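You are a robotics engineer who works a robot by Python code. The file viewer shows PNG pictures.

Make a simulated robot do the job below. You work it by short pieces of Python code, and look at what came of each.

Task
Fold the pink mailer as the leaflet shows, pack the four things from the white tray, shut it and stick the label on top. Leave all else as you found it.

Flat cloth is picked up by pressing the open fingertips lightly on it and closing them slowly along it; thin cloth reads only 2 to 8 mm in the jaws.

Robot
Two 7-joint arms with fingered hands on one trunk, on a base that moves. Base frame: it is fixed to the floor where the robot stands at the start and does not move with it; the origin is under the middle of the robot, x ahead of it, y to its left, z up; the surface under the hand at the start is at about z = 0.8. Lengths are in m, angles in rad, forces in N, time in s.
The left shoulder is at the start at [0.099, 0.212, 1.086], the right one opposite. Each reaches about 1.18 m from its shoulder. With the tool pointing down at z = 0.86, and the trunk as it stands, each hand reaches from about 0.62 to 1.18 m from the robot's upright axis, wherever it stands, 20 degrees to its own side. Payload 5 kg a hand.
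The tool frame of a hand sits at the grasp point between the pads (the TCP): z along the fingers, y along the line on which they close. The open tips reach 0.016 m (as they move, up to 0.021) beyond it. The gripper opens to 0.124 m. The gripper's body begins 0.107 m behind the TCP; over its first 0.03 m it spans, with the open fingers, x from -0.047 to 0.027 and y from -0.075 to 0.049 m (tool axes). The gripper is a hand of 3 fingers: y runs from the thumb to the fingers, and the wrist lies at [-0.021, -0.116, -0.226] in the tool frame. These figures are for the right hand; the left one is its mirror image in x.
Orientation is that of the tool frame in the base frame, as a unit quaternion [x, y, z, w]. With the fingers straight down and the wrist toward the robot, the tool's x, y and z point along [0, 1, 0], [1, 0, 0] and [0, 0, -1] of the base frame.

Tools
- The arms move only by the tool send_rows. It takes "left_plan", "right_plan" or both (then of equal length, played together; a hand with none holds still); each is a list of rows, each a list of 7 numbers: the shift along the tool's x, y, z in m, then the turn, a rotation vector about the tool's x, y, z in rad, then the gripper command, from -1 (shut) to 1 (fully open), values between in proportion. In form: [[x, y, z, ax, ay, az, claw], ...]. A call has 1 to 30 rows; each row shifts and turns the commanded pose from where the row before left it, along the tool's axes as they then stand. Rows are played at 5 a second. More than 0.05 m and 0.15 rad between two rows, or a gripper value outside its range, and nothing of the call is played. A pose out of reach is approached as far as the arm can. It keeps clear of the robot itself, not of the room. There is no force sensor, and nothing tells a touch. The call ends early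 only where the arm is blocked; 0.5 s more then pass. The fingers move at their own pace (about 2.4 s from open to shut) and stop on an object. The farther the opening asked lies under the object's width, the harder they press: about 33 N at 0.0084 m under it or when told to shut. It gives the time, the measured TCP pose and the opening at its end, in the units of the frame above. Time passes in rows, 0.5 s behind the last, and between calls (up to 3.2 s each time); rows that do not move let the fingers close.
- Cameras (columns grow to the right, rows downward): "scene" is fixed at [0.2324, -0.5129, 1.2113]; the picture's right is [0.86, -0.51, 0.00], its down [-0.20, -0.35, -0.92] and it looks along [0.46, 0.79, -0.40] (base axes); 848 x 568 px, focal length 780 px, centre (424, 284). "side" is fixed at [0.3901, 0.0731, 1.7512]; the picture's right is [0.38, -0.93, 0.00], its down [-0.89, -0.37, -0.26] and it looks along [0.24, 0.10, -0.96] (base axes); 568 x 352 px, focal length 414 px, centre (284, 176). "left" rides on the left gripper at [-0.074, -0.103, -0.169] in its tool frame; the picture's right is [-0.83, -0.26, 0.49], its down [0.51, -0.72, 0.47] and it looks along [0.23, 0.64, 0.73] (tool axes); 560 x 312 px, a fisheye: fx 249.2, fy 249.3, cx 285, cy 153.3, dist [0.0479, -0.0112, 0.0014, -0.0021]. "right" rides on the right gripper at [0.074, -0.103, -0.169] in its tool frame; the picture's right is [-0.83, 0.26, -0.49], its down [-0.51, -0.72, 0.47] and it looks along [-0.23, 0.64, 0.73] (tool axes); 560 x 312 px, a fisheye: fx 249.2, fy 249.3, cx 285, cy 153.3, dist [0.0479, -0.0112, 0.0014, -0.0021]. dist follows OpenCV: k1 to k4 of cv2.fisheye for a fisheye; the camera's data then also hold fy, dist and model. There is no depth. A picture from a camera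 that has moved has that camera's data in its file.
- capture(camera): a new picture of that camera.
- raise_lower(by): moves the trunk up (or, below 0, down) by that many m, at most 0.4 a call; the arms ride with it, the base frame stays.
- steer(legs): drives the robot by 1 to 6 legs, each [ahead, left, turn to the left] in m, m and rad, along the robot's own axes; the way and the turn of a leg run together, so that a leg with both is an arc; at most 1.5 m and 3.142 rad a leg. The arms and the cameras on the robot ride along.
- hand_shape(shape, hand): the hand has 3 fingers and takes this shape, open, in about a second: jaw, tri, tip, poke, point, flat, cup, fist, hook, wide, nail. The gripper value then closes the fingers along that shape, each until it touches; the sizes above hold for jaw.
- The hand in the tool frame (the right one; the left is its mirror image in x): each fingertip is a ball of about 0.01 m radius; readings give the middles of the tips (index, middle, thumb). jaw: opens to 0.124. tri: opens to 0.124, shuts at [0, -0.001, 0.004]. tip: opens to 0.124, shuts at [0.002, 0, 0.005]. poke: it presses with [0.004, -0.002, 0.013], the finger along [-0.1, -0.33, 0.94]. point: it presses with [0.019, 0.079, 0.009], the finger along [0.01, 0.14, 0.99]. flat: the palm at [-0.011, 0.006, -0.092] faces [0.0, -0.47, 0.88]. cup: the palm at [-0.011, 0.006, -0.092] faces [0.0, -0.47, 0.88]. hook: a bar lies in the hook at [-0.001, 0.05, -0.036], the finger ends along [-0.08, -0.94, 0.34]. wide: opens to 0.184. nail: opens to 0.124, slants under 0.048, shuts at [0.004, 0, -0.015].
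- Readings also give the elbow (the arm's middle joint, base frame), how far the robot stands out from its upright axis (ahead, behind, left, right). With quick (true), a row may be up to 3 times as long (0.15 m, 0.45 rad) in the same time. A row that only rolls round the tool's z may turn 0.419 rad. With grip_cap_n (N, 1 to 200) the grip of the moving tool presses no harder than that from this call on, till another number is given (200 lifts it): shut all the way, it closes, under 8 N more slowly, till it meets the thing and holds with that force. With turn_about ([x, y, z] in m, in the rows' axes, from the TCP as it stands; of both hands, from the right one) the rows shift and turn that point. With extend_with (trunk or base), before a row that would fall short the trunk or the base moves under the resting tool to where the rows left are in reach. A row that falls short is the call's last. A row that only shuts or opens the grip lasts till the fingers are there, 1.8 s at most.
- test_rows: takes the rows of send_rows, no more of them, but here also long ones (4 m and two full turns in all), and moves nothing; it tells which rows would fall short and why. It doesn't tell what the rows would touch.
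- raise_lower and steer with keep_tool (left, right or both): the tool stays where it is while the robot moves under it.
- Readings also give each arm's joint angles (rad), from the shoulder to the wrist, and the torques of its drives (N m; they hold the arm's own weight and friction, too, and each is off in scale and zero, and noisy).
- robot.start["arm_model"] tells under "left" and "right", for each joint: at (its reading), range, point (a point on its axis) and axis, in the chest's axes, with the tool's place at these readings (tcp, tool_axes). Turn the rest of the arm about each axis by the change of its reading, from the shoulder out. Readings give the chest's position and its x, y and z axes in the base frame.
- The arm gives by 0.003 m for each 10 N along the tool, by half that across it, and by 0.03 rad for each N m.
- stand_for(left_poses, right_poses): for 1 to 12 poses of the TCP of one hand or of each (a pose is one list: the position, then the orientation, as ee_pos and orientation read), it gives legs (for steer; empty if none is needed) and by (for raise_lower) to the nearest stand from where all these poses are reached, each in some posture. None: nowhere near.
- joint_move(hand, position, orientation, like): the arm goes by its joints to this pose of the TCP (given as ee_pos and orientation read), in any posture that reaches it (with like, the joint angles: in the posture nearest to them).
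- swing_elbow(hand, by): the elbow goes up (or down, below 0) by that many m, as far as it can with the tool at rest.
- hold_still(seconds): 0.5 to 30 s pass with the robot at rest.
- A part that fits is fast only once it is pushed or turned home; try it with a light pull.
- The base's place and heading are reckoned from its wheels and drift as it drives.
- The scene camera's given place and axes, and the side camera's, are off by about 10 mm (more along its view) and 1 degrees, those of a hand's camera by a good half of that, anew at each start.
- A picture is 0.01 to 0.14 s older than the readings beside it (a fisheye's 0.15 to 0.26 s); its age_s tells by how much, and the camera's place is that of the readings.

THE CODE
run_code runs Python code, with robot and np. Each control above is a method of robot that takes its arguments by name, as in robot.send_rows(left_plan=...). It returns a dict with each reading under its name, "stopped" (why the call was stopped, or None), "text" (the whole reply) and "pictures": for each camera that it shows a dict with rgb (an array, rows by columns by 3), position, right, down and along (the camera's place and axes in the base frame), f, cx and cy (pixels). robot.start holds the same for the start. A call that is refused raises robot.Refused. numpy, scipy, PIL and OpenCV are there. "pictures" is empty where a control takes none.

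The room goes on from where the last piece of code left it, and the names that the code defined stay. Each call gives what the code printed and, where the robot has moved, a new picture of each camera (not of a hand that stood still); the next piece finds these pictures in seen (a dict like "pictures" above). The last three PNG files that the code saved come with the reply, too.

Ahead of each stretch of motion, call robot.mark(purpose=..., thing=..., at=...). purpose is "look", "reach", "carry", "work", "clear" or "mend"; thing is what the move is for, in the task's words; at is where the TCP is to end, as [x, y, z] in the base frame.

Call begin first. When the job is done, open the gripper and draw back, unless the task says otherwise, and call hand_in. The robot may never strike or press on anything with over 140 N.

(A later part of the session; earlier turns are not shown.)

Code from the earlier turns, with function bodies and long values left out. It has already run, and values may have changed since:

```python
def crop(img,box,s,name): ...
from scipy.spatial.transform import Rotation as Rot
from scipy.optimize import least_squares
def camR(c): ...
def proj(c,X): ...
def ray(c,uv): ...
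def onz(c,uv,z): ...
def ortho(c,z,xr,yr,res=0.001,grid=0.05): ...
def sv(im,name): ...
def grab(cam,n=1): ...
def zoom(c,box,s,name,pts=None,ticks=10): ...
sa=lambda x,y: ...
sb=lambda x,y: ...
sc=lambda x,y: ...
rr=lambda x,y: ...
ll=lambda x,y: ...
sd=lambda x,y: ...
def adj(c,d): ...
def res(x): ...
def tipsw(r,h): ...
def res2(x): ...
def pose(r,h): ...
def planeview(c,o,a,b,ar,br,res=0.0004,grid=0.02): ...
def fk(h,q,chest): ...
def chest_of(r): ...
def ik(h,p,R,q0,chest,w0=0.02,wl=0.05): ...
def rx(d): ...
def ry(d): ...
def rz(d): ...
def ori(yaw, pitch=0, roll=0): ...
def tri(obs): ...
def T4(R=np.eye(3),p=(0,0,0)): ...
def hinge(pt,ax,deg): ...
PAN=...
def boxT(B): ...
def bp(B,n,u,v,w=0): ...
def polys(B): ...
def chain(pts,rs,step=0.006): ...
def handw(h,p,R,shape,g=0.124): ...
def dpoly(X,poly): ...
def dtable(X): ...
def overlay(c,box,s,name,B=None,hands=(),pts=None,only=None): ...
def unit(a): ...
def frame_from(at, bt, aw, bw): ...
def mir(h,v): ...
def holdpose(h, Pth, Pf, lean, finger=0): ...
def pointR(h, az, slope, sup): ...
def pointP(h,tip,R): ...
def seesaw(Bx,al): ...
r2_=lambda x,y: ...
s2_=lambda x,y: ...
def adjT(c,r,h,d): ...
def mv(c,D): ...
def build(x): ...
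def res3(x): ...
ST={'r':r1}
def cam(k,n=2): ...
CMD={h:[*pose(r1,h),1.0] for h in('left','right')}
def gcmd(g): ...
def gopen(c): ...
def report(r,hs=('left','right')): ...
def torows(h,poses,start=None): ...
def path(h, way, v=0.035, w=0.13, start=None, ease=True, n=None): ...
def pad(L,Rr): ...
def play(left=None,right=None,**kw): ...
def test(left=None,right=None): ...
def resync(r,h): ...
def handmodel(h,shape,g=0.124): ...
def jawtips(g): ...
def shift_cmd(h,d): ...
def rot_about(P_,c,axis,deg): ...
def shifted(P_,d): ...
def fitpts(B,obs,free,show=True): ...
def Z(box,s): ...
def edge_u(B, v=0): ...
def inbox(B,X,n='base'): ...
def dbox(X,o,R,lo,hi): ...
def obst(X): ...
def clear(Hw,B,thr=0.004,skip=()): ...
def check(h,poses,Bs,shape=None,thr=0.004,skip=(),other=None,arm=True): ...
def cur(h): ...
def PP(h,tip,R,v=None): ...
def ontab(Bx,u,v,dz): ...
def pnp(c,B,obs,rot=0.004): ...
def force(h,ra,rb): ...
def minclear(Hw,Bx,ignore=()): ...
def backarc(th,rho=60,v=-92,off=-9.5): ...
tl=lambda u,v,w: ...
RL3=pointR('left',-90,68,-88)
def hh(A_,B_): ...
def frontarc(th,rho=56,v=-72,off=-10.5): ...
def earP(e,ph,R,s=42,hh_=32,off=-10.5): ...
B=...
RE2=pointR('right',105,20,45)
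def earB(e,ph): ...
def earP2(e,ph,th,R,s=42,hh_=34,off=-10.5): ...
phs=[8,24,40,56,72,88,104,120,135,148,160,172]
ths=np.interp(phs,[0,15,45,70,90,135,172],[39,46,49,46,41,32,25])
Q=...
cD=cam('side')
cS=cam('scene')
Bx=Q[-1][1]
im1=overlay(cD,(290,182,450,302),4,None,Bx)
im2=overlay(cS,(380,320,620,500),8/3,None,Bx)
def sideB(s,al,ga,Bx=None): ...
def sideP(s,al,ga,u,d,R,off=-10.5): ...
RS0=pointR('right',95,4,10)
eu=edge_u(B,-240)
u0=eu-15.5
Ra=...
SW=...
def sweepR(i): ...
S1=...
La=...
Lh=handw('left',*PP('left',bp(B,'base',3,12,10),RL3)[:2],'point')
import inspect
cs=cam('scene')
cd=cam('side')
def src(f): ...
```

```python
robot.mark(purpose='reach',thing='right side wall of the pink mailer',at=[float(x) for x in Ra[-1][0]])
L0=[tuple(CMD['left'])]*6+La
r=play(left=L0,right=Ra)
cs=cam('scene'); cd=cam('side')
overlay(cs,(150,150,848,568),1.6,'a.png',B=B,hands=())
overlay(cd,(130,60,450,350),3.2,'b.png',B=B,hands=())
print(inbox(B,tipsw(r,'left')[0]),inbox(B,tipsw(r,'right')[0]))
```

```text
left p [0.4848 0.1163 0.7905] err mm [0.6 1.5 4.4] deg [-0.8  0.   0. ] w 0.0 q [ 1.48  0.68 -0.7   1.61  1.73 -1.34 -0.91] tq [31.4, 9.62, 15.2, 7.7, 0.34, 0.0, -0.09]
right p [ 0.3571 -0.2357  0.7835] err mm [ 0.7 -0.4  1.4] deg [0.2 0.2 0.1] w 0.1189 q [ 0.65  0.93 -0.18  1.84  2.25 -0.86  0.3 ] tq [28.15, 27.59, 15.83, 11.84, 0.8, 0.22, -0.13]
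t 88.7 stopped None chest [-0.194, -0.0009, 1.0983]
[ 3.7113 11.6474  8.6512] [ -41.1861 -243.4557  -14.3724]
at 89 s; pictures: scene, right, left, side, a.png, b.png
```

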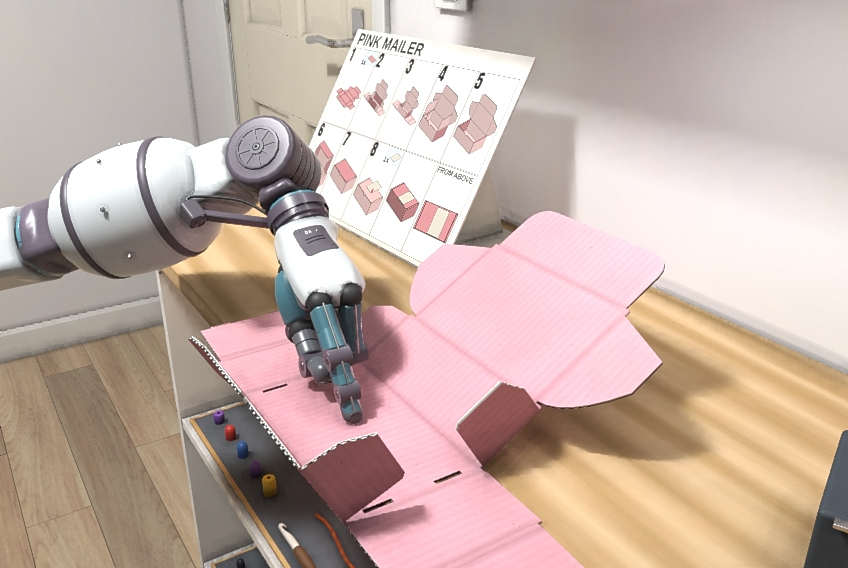

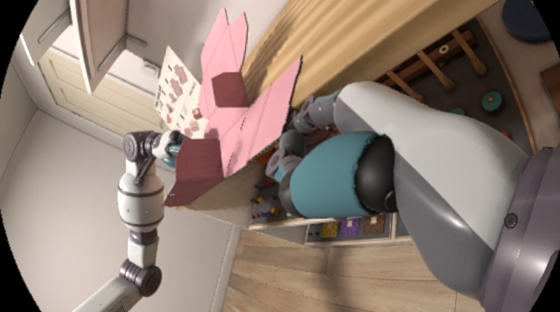

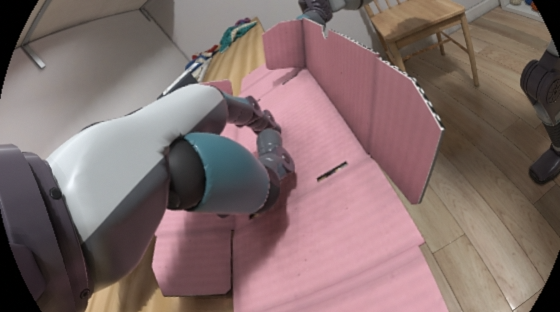

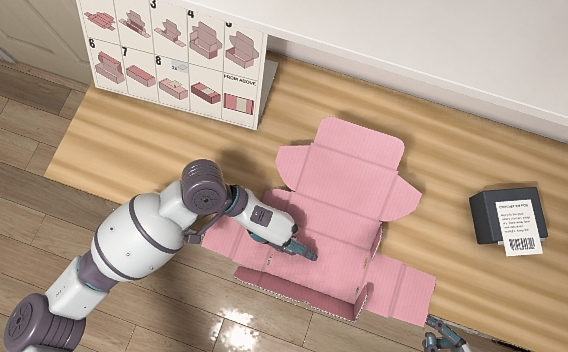

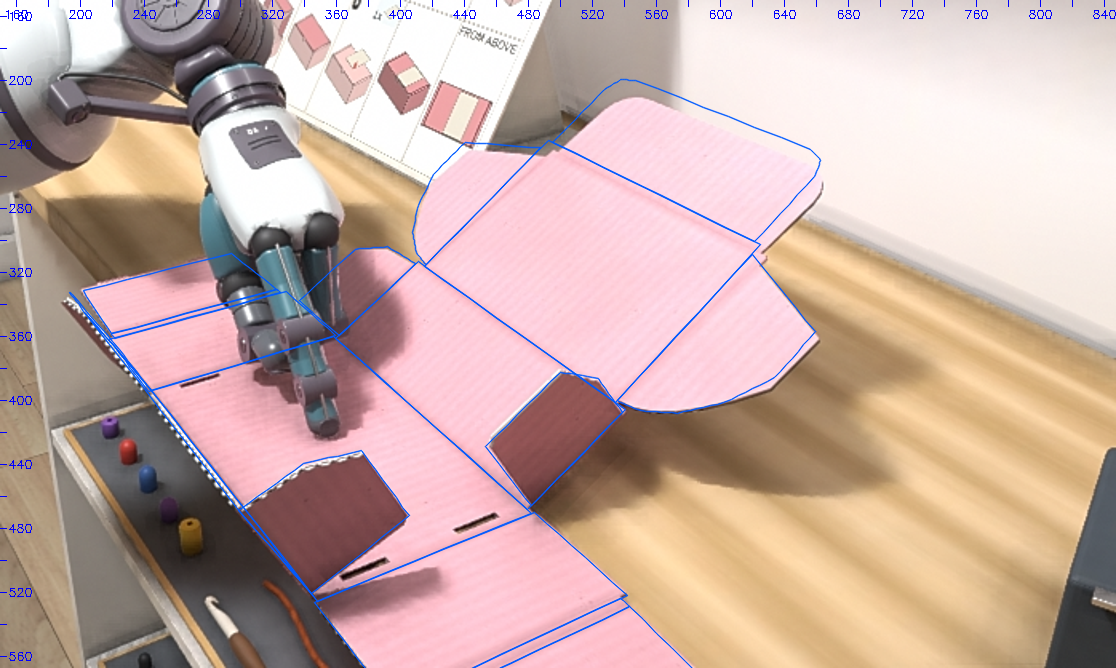

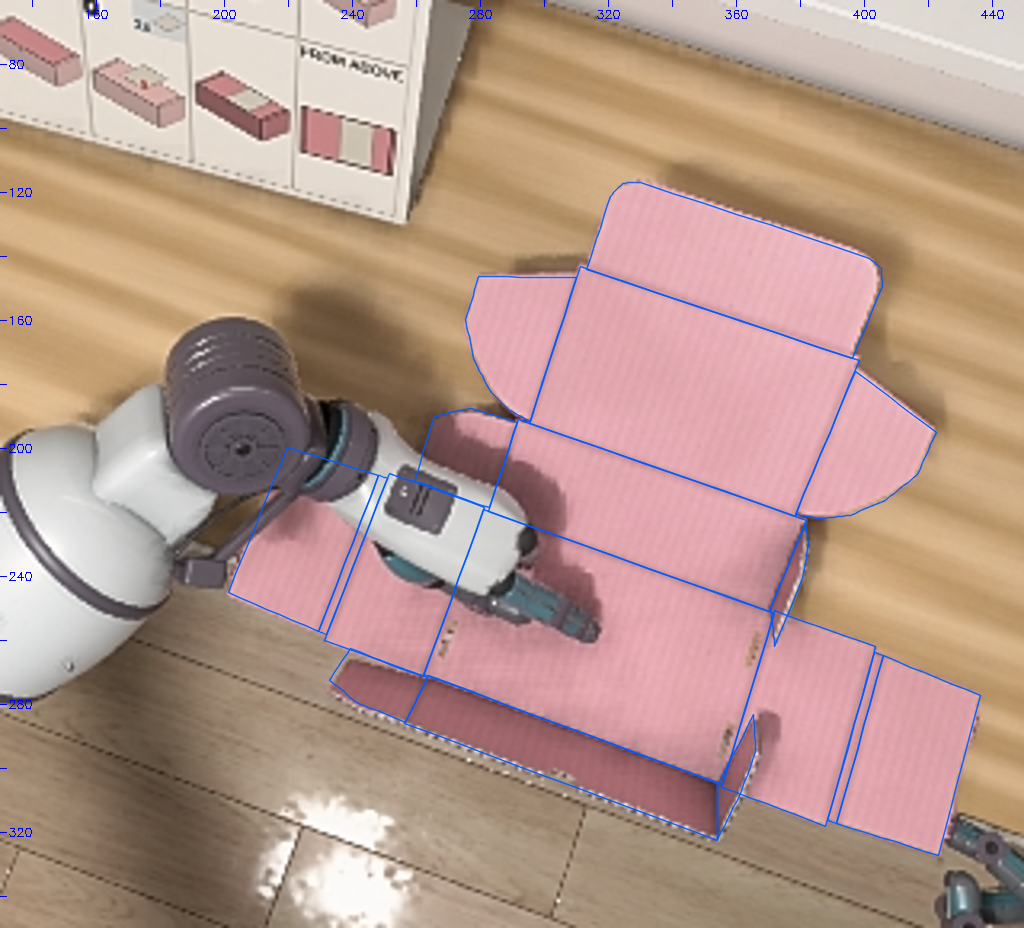

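```python
robot.mark(purpose='work',thing='right side wall of the pink mailer (fold up)',at=[float(x) for x in S1[-1][0]])
r0=ST['r']
r=play(right=S1[:9])
print(force('right',r0,r),force('left',r0,r))
cs=cam('scene'); cd=cam('side')
Bx=sideB('R',*SW[8])
overlay(cs,(150,150,848,568),1.6,'a.png',B=Bx,hands=())
overlay(cd,(130,60,450,350),3.2,'b.png',B=Bx,hands=())
print(inbox(B,tipsw(r,'left')[0]),inbox(B,tipsw(r,'right')[0]))
```

```text
right p [ 0.3887 -0.1075  0.9496] err mm [2.2 0.3 1.2] deg [-0.1 -0.1 -0.3] w 0.055 q [ 1.24  1.04 -0.56  2.09  1.76 -0.77  1.21] tq [37.41, 19.48, 17.88, 7.52, 0.38, 1.3, -0.16]
t 91.0 stopped None chest [-0.1945, -0.0008, 1.0984]
[-9.6 -7.5 -0.5] [-0.7 -1.5  0.3]
[ 3.8151 11.7015  9.0315] [  -2.9973 -119.0198  139.4876]
at 91 s; pictures: scene, right, left, side, a.png, b.png
```

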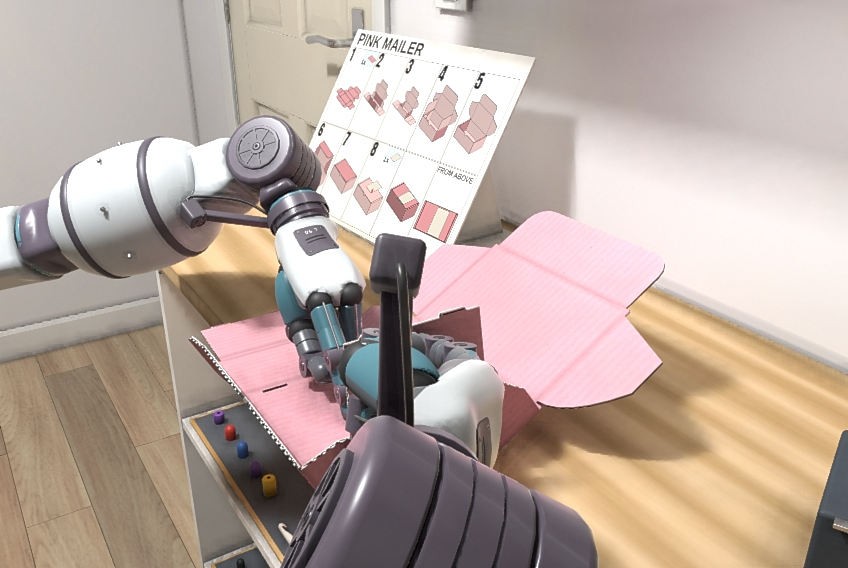

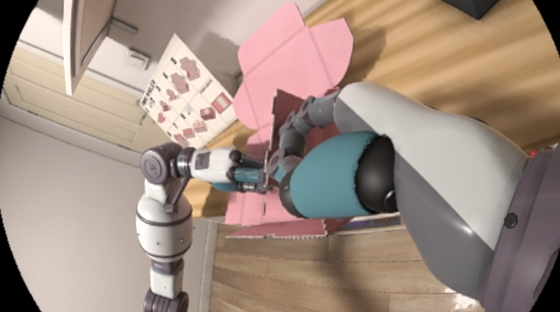

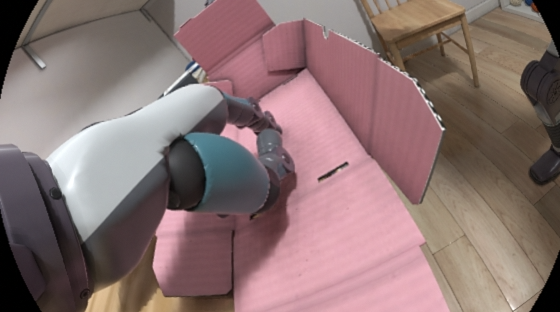

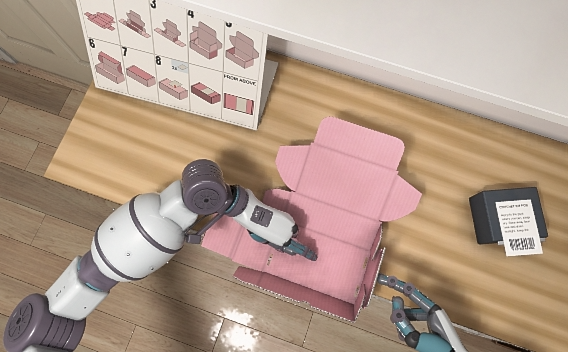

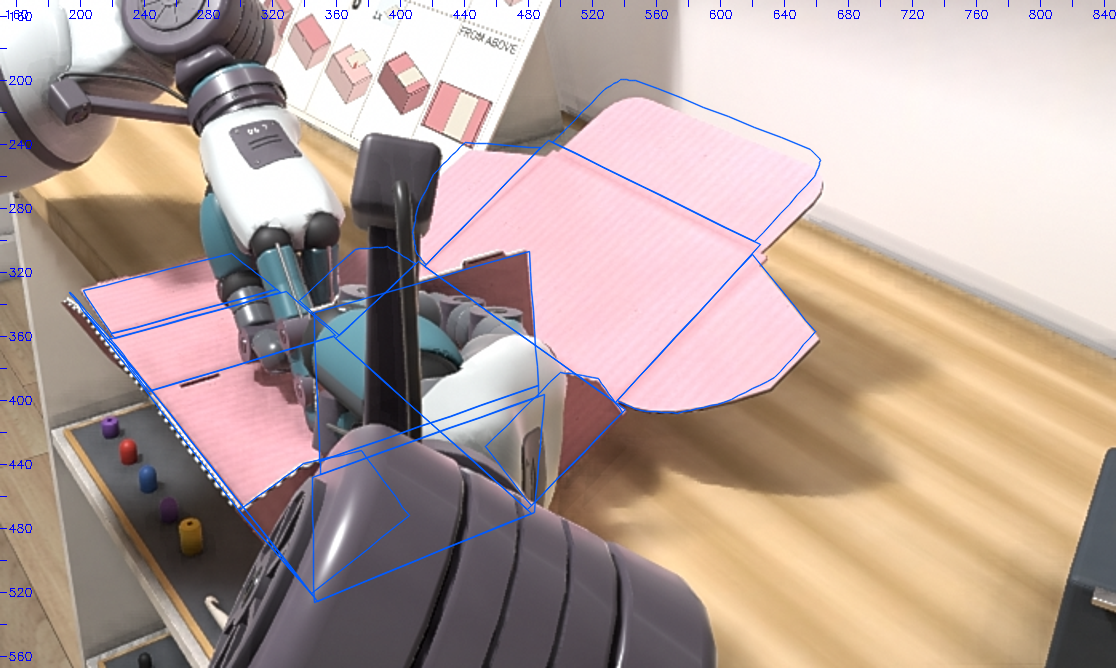

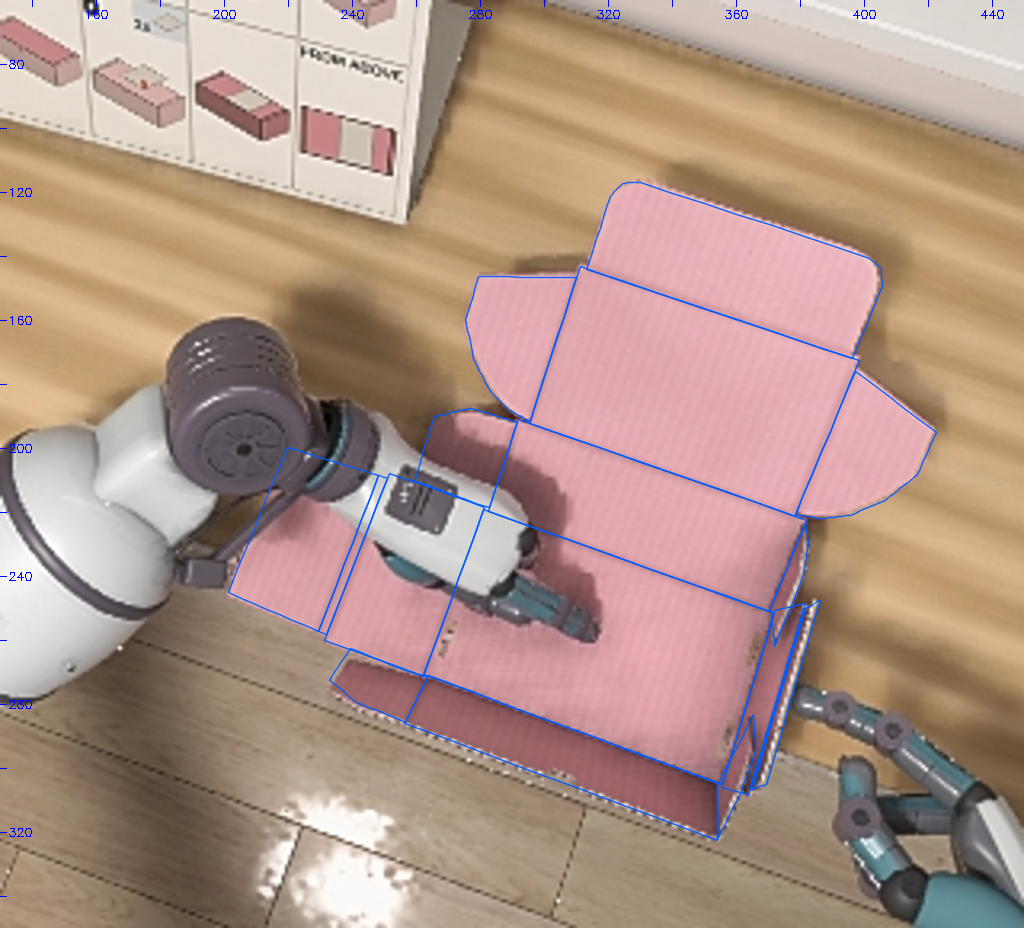

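```python
r=play(right=S1[9:14])
print(force('right',r0,r),force('left',r0,r))
cs=cam('scene'); cd=cam('side'); cl=cam('left')
Bx=sideB('R',*SW[13])
overlay(cs,(150,150,848,568),1.6,'a.png',B=Bx,hands=())
overlay(cd,(230,160,450,350),5,'b.png',B=Bx,hands=())
overlay(cl,(130,0,460,200),3.3,'c.png',B=Bx,hands=())
print(inbox(B,tipsw(r,'left')[0]),inbox(B,tipsw(r,'right')[0]))
```

```text
right p [ 0.397  -0.0134  0.9348] err mm [ 3.3 -1.6  0.9] deg [-0.1 -0.3 -0.1] w 0.0 q [ 1.58  0.86 -0.83  2.14  1.34 -1.15  1.87] tq [43.9, 9.85, 16.54, 4.59, -0.09, 1.0, -0.21]
t 92.7 stopped None chest [-0.1932, -0.001, 1.0983]
[-9.9 -8.1  2.1] [-0.4 -2.2  0.3]
[ 4.0398 11.5095  8.8316] [  2.5582 -41.127  102.339 ]
at 93 s; pictures: scene, right, side, a.png, b.png, c.png
```

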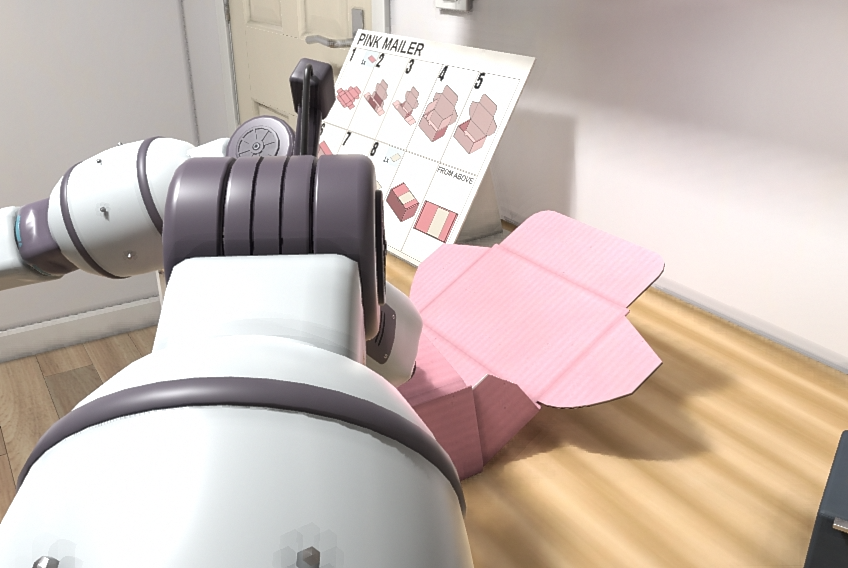

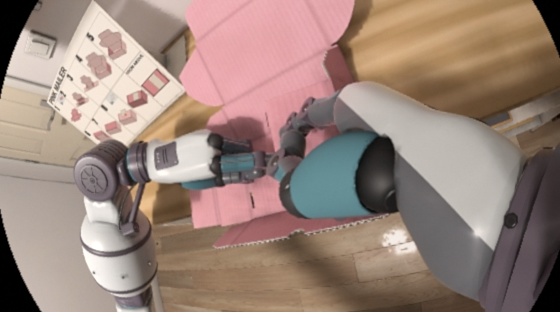

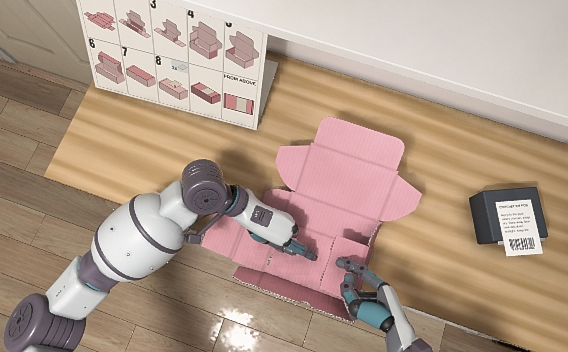

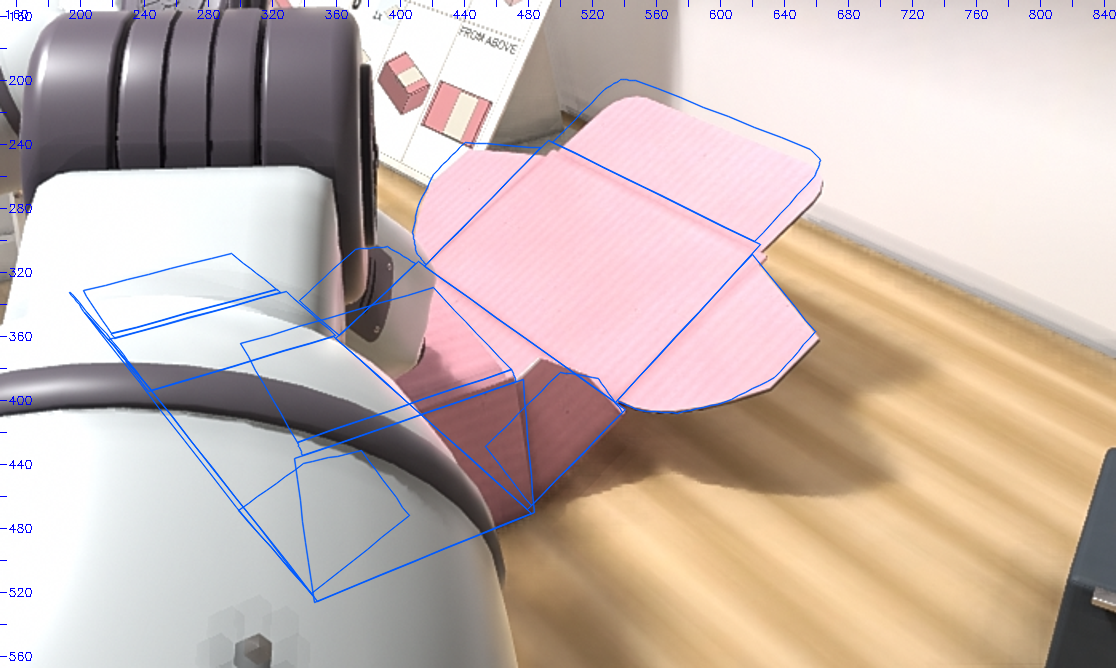

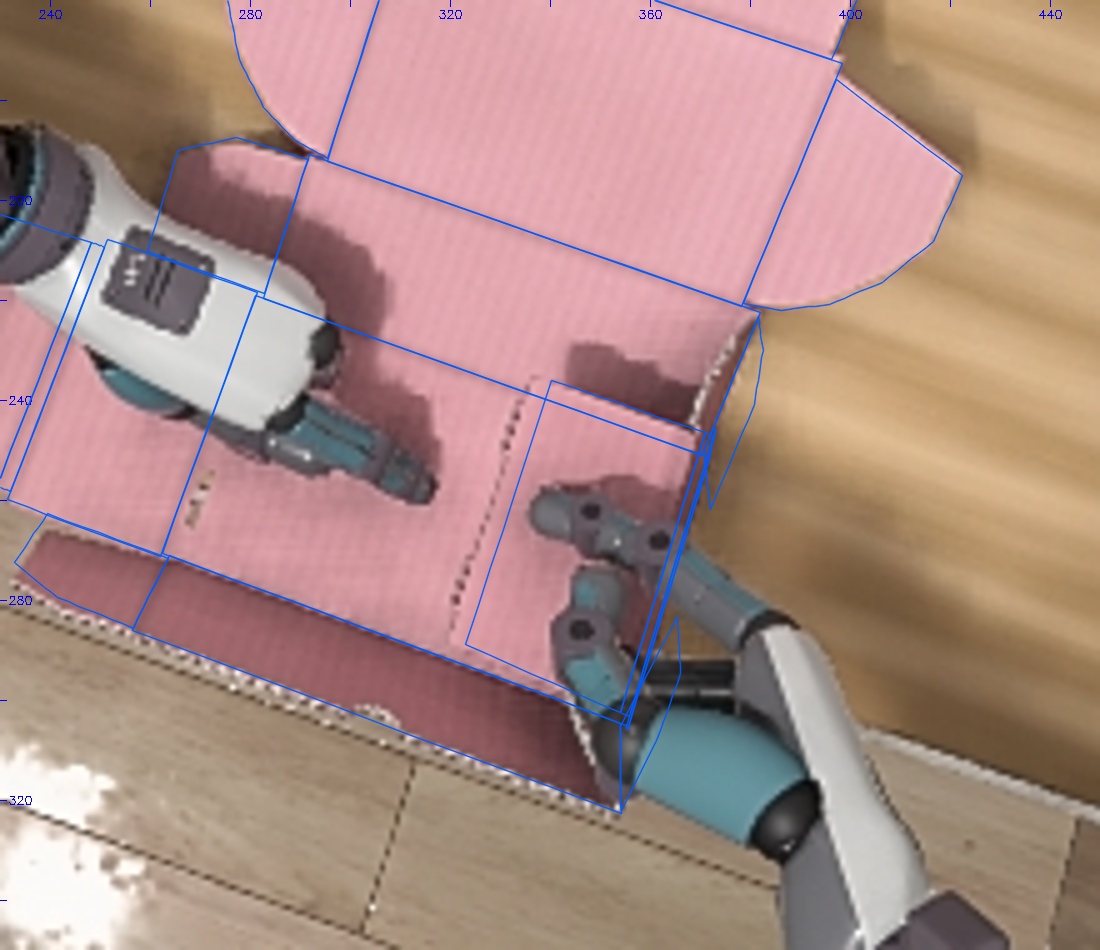

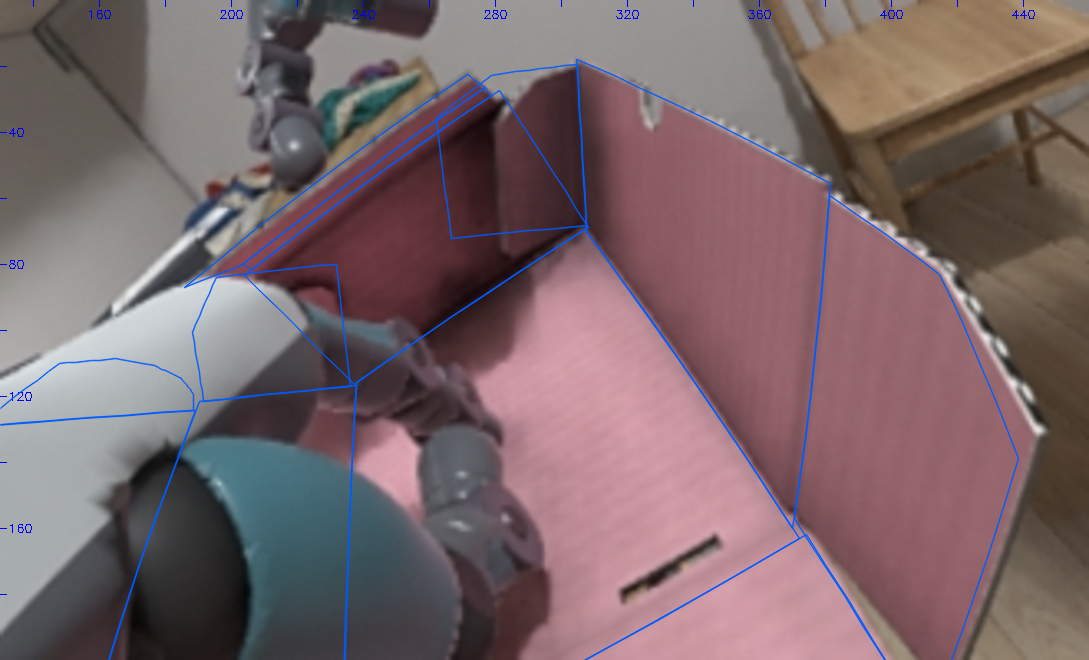

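```python
r=play(right=S1[14:])
print(force('right',r0,r),force('left',r0,r))
cs=cam('scene'); cd=cam('side'); cl=cam('left')
Bx=sideB('R',*SW[-1])
overlay(cs,(150,150,848,568),1.6,'a.png',B=Bx,hands=())
overlay(cd,(230,160,450,350),5,'b.png',B=Bx,hands=())
overlay(cl,(130,0,460,200),3.3,'c.png',B=Bx,hands=())
print(inbox(B,tipsw(r,'left')[0]),inbox(B,tipsw(r,'right')[0]))
```

```text
right p [0.4059 0.0026 0.9065] err mm [3.3 0.8 9.1] deg [ 0.4 -3.1  0.3] w 0.119 q [ 1.71  0.75 -0.95  2.12  1.22 -1.44  2.14] tq [29.9, 10.21, 3.13, 1.3, 1.06, -2.97, 0.14]
t 94.1 stopped None chest [-0.1944, 0.0009, 1.0985]
[-8.2 -4.2 22.1] [-0.2 -1.8  0.2]
[ 3.7851 11.5987  9.6482] [  4.0069 -36.4129  74.2864]
at 94 s; pictures: scene, right, left, side, a.png, b.png, c.png
```

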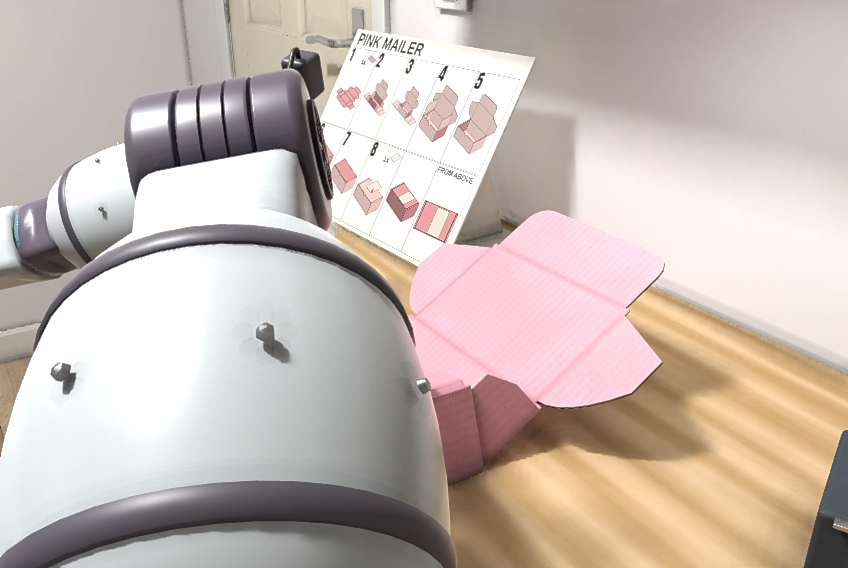

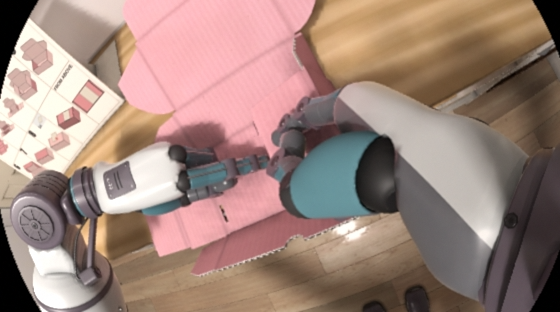

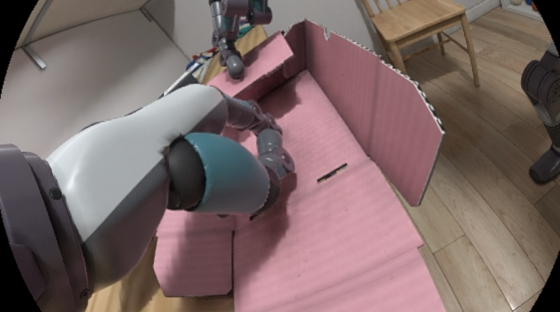

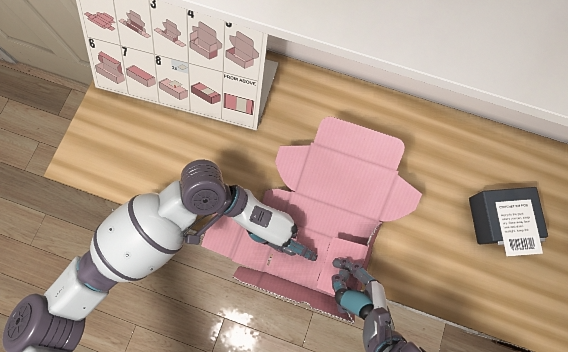

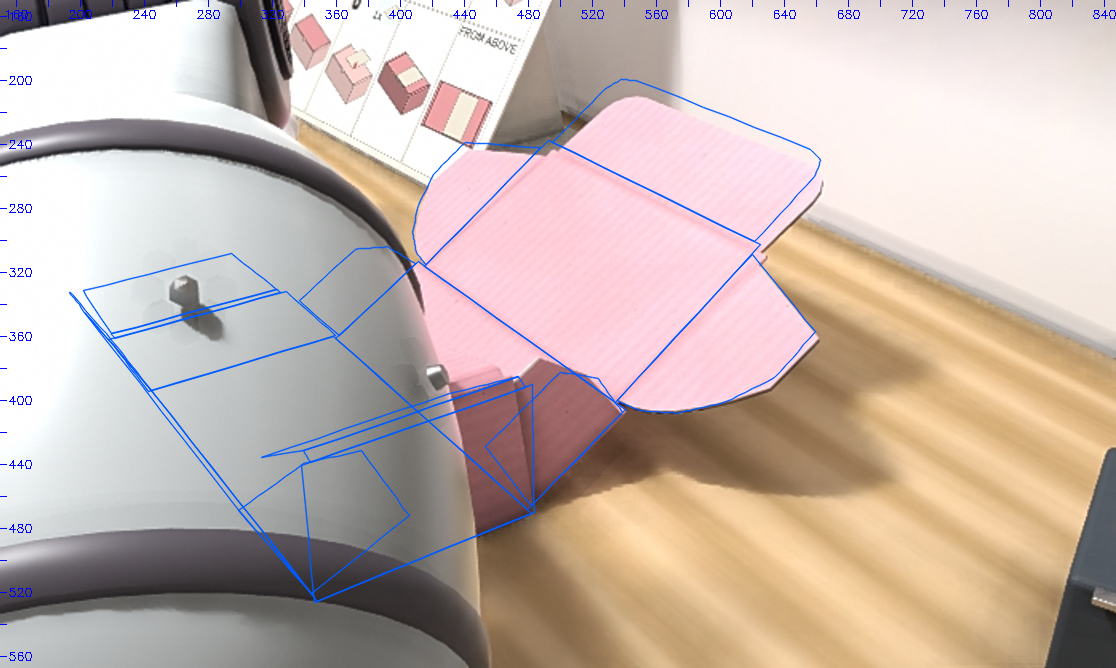

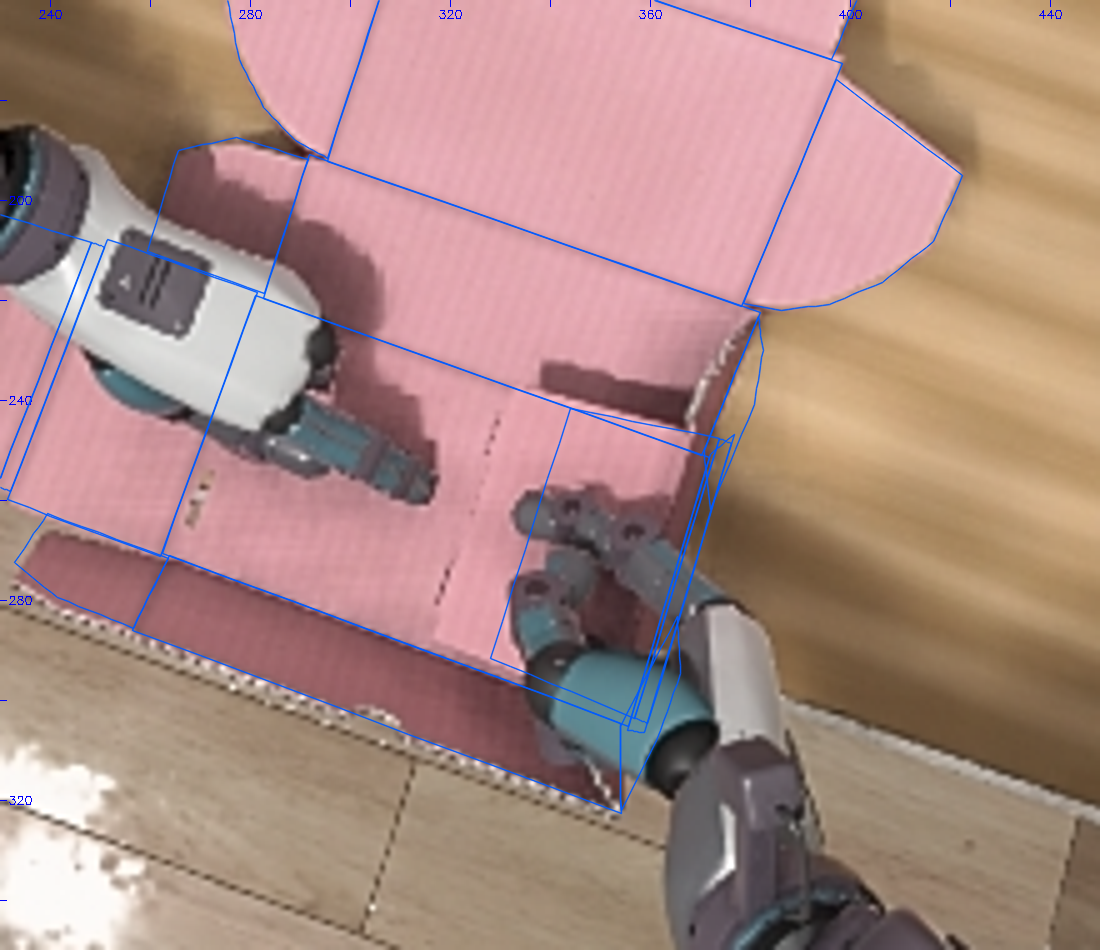

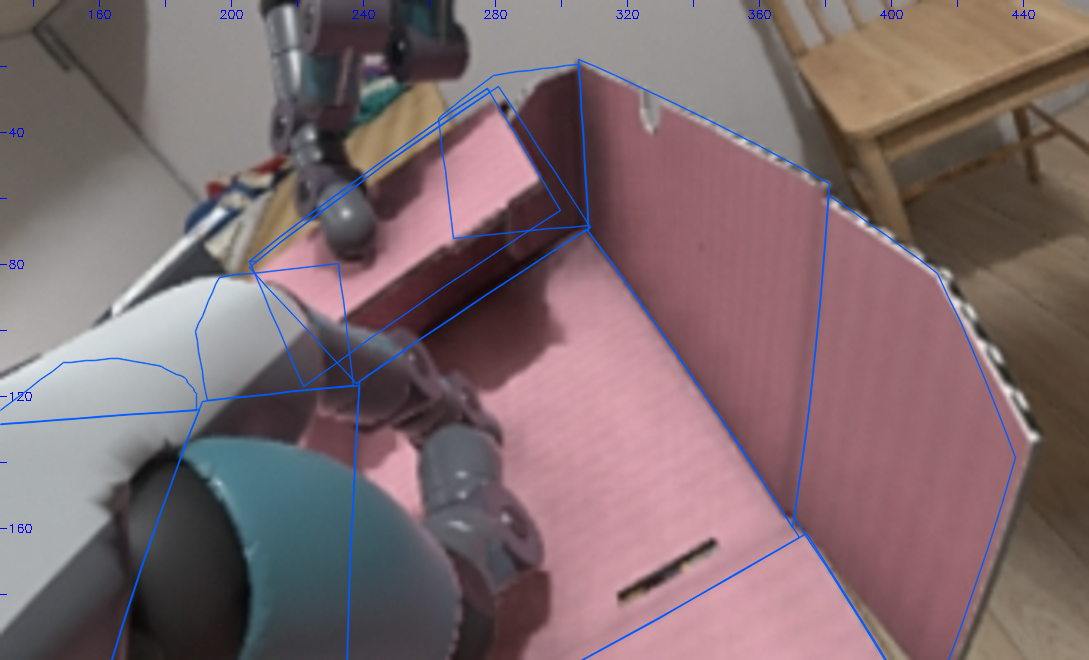

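```python
zb=Z((230,160),5); zs=Z((150,150),1.6)
def fitside(s,obs,B0,extra=()):
    def f(x):
        T=boxT(dict(B0,**{'out'+s:x[0],'top'+s:x[1],'in'+s:x[2]}))
        return np.concatenate([proj(c,(T[n]@np.array([u/1000,v/1000,0,1]))[:3])[0]-uv for c,n,(u,v),uv in obs]+[[(x[1]-x[2])*0.03]])
    s_=least_squares(f,[90,45,45]); print(np.round(s_.x,1),np.round(s_.fun,1)); return s_.x
print(PAN['inR'][3],PAN['outR'][3],PAN['topR'][3],PAN['efR'][3],PAN['ebR'][3],PAN['flR'][3],PAN['tuck'][3],PAN['lid'][3],PAN['front'][3])
fitside('R',[(cd,'inR',(55.5,-258.5),zb(503,395)),(cd,'inR',(-55.5,-258.5),zb(433,638)),(cs,'outR',(63,-182),zs(513,384))],B)
Brest=sideB('R',53,46)
for az,sl in((80,68),(85,68),(75,68),(80,60),(80,75)):
    R=pointR('right',az,sl,-88); P_=PP('right',bp(B,'base',12,22,10),R)
    Hw=handw('right',P_[0],R,'point')
    print(az,sl,clear(Hw,Brest,0.025,('base',)),clear(Hw,dict(Brest,front=90,back=90,lid=0),0.025,('base',)))
    q,ep,er,pts=ik('right',P_[0],R,np.array(r['right_joint angles']),chest_of(r),w0=0.05,wl=0.02); print('   ',np.round(q,2),ep,er,np.round(pts[3],3))
print([ (j['range']) for j in robot.start['arm_model']['right']['joints']] if 'joints' in robot.start['arm_model']['right'] else robot.start['arm_model']['right'])
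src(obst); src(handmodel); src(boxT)
```

```text
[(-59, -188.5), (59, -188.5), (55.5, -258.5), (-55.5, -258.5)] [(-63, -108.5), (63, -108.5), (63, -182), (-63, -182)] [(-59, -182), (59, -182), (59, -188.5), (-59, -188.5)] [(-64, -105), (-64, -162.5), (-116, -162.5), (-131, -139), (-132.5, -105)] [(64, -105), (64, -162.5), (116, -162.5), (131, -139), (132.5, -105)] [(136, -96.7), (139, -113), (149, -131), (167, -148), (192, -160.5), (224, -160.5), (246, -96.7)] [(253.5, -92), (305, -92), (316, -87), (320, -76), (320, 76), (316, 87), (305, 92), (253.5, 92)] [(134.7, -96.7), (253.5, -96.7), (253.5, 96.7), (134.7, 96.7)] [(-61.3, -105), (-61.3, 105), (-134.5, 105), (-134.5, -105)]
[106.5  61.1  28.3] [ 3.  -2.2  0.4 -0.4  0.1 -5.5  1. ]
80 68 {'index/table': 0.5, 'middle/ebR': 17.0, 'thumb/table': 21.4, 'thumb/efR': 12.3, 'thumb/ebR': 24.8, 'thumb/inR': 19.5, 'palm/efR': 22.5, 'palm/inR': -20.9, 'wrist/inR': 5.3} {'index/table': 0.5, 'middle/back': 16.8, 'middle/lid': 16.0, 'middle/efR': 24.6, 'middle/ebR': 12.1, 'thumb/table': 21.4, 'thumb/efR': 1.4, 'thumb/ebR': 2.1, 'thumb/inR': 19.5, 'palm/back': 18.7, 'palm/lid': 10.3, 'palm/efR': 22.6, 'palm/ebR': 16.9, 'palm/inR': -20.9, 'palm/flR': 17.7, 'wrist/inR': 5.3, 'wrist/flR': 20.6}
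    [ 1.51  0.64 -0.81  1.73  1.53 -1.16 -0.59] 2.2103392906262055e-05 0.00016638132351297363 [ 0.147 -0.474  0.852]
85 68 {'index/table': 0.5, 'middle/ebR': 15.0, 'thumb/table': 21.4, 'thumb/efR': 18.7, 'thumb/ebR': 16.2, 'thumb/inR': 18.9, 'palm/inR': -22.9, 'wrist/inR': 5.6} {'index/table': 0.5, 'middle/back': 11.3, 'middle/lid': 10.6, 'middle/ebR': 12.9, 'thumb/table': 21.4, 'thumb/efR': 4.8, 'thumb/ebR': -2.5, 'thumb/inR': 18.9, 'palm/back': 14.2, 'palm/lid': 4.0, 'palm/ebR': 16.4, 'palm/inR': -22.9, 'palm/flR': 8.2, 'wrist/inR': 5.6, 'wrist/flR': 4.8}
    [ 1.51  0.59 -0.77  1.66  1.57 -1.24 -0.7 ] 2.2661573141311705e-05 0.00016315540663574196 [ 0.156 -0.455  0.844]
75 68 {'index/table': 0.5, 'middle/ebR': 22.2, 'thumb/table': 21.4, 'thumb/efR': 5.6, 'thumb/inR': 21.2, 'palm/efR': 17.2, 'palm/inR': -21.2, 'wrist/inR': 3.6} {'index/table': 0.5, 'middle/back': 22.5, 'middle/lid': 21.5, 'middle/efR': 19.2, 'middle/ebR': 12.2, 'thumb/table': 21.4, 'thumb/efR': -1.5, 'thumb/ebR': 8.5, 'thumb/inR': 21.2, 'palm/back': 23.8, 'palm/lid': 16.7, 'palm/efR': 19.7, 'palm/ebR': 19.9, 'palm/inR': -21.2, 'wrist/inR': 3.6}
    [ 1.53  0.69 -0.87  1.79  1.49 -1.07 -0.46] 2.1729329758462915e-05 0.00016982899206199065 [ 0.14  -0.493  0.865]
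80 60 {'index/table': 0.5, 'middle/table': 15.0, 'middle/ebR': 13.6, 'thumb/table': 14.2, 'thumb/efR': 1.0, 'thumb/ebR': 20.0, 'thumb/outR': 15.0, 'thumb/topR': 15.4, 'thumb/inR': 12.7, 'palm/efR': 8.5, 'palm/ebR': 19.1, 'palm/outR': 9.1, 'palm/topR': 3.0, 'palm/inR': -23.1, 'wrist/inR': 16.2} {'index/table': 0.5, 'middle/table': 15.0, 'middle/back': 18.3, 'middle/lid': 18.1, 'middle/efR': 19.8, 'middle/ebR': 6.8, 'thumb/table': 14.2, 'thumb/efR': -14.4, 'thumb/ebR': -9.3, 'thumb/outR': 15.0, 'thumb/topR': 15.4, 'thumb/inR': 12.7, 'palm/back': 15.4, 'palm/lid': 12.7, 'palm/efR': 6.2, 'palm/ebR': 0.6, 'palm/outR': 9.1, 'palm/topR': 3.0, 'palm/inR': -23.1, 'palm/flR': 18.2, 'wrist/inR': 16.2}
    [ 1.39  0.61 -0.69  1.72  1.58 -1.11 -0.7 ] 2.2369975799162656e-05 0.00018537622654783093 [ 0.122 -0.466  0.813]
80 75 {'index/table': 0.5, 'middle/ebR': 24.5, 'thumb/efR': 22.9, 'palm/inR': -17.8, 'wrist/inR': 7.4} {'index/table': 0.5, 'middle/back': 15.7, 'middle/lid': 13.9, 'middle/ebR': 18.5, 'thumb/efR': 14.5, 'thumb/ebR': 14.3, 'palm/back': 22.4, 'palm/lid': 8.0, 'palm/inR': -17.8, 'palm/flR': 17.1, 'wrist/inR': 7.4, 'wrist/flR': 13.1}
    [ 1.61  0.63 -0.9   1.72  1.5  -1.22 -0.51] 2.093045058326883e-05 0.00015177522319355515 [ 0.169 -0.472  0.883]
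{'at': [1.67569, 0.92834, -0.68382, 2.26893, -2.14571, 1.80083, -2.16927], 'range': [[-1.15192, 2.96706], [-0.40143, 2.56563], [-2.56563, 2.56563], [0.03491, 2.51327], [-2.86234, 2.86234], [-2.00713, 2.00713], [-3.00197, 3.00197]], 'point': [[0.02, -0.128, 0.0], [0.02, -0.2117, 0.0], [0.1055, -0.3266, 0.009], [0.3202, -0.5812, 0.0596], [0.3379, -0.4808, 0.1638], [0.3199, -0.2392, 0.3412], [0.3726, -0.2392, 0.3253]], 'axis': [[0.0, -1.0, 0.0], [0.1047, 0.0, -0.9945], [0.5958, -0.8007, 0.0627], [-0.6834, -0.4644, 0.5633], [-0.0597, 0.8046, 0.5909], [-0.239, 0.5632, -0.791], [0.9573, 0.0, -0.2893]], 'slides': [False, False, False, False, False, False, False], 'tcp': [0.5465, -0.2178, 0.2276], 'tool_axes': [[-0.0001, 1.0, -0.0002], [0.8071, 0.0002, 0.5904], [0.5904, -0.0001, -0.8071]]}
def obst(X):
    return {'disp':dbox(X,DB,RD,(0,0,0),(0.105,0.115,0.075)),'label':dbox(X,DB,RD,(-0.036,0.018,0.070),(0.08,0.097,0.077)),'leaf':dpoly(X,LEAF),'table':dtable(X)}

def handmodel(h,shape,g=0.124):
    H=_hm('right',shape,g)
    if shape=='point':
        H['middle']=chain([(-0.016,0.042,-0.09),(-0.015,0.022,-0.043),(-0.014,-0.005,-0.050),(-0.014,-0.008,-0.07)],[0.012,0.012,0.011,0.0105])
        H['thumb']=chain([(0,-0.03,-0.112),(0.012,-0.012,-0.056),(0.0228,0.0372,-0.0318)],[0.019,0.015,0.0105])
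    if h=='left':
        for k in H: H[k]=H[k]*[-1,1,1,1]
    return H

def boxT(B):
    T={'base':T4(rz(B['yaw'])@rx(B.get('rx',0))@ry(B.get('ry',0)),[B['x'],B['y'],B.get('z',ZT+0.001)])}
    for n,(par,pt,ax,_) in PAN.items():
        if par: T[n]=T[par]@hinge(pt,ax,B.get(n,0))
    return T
at 94 s; pictures: none, as the robot has not moved
```

```python
import itertools
def LE(az,sl,sup): return pointR('left',-az+4.2,sl,sup)
phf=[-8,8,24,40,56,72,88,103,116,127,136,146,154,162]
thf=np.interp(phf,[0,15,45,70,90,135,162],[62,69,71,68,64,61,60])
QF=[earP2('efL',p_,t,LE(np.interp(p_,[130,162],[105,122]),22,35)) for p_,t in zip(phf,thf)]
phb=[8,24,40,56,72,88,104,120,135,148,160,172]
thb=np.interp(phb,[0,15,45,70,90,135,172],[34,43,47,45,40,32,25])
QB=[earP2('ebL',p_,t,LE(np.interp(p_,[90,170],[105,98]),np.interp(p_,[90,170],[20,26]),45),hh_=43) for p_,t in zip(phb,thb)]
LO=np.concatenate([np.concatenate(list(handw('left',q[0][0],q[0][1],'point').values())) for q in QF[-4:]+QB[-4:]])
out=[]
states=[sideB('R',50,44),sideB('R',60,50),dict(sideB('R',53,46),front=90,back=92,lid=3,efR=88)]
for az,sl,sup,v in itertools.product((30,50,65,80,95),(65,75,85),(-130,-110,-90,-60),(22,40)):
    R=pointR('right',az,sl,sup); P_=PP('right',bp(B,'base',12,v,10),R); Hw=handw('right',P_[0],R,'point')
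    m=min(minclear(Hw,S_,('index/table','index/base')) for S_ in states)
    V=np.concatenate(list(Hw.values())); d=(np.linalg.norm(V[:,None,:3]-LO[None,:,:3],axis=-1)-V[:,None,3]-LO[None,:,3]).min()*1000
    out.append((m,round(d),az,sl,sup,v))
for o in sorted(out,reverse=True)[:14]: print(o)
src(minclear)
```

```text
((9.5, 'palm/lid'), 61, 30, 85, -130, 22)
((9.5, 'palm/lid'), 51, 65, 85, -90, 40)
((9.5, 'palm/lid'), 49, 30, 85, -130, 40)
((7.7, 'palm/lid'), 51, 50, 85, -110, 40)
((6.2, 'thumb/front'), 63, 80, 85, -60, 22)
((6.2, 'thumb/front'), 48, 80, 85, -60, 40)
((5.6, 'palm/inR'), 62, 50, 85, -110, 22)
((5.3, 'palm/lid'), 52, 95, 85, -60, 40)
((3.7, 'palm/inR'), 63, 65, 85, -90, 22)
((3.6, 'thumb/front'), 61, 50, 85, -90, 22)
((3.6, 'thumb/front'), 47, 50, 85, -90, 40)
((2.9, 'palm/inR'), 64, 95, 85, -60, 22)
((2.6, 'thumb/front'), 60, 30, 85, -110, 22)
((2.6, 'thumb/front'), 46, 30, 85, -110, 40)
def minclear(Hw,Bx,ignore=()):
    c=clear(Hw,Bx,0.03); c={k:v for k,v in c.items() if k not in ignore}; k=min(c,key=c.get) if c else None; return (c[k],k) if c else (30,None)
at 94 s; pictures: none, as the robot has not moved
```

```python
def slerp(Ra_,Rb_,f): return Ra_@Rot.from_rotvec(Rot.from_matrix(Ra_.T@Rb_).as_rotvec()*f).as_matrix()
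def bb(u,v,w): return bp(B,'base',u,v,w)
def tippath(h,way,v=0.035,w=0.14,n=None,start=None,ease=True):
    # like path, but the index tip (point shape) moves on the straight lines
    s=start or CMD[h]; off=lambda R:R@(PP(h,np.zeros(3),np.eye(3))[0])
    W=[(a[0]-off(a[1]),)+tuple(a[1:]) for a in way]
    return [(p+off(R),R,g) for p,R,g in path(h,W,v,w,start=(s[0]-off(s[1]),s[1],s[2]),n=n,ease=ease)]
RH=pointR('right',65,85,-90); Rc=CMD['right'][1]
print(np.degrees(Rot.from_matrix(Rc.T@RH).magnitude()),np.degrees(Rot.from_matrix(RL3.T@QF[0][0][1]).magnitude()))
Ra=tippath('right',[PP('right',bb(0,-45,105),Rc,0.02),PP('right',bb(0,-45,165),slerp(Rc,RH,0.12),0.025),PP('right',bb(3,-10,175),slerp(Rc,RH,0.45)),PP('right',bb(9,35,120),slerp(Rc,RH,0.82)),PP('right',bb(9,40,22),RH,0.03),PP('right',bb(9,40,10),RH,0.012),PP('right',bb(9,40,0),RH,0.007)])
RE_=QF[0][0][1]
La=tippath('left',[PP('left',bb(3,14,25),RL3,0.015),PP('left',bb(-5,110,95),slerp(RL3,RE_,0.25)),PP('left',bb(-40,200,95),slerp(RL3,RE_,0.7)),PP('left',bb(-100,198,42),RE_,0.03),PP('left',bp(QF[0][1],'efL',-95.3,165,-20),RE_,0.02),QF[0][0]+(0.02,)])
La=[tuple(CMD['left'])]*4+La
print(len(Ra),len(La)); La,Ra=pad(La,Ra)
Brest=sideB('R',53,46)
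OL=[handw('left',p[0],p[1],'point') for p in La]
check('right',Ra[5:],Brest,other=OL[5:]); check('left',La,Brest)
check('left',[q[0] for q in QF],[dict(q[1],outR=53,topR=23,inR=23) for q in QF],other=handw('right',*Ra[-1][:2],'point'))
print(np.abs(np.array(torows('right',Ra))).max(0),np.abs(np.array(torows('left',La+[q[0] for q in QF]))).max(0))
print(max(np.linalg.norm(x[:3]) for x in np.array(torows('right',Ra))),max(np.linalg.norm(x[:3]) for x in np.array(torows('left',La))))
print(robot.test_rows(left_plan=torows('left',La[:30]),right_plan=torows('right',Ra[:30]))['text'][:900])
```

```text
119.01752901680152 120.35575303764846
23 25
right 20 {'index/table': (-9.5, 17), 'index/base': (-11.5, 17)}
   q range [ 1.81  0.66 -1.17  1.83  1.33 -1.55 -0.06] [ 1.92  0.74 -0.9   2.06  1.43 -1.2   1.87]
left 25 {'index/table': (-6.0, 0), 'index/base': (-8.0, 0), 'index/efL': (-1.9, 24)}
   q range [ 1.11  0.68 -0.72  1.61  1.72 -1.35 -0.9 ] [ 1.52  1.49 -0.59  2.18  2.16 -0.74  1.14]
left 14 {'index/efL': (-9.4, 0)}
   q range [ 1.3   1.08 -0.88  1.97  1.8  -1.09  0.99] [ 1.46  1.38 -0.85  2.18  2.   -0.73  1.33]
[0.0103 0.0137 0.027  0.0027 0.0739 0.1116 1.    ] [0.0112 0.0216 0.0219 0.0703 0.0765 0.1132 1.    ]
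0.02914004793502661 0.032423867777906026
every row is in reach
left fingertips at the last pose, as now bent (base frame): [[0.369, 0.168, 0.823], [0.303, 0.251, 0.869], [0.348, 0.198, 0.86]]
right fingertips at the last pose, as now bent (base frame): [[0.464, 0.061, 0.799], [0.468, -0.021, 0.876], [0.453, 0.034, 0.835]]
at 94 s; pictures: scene, side
```

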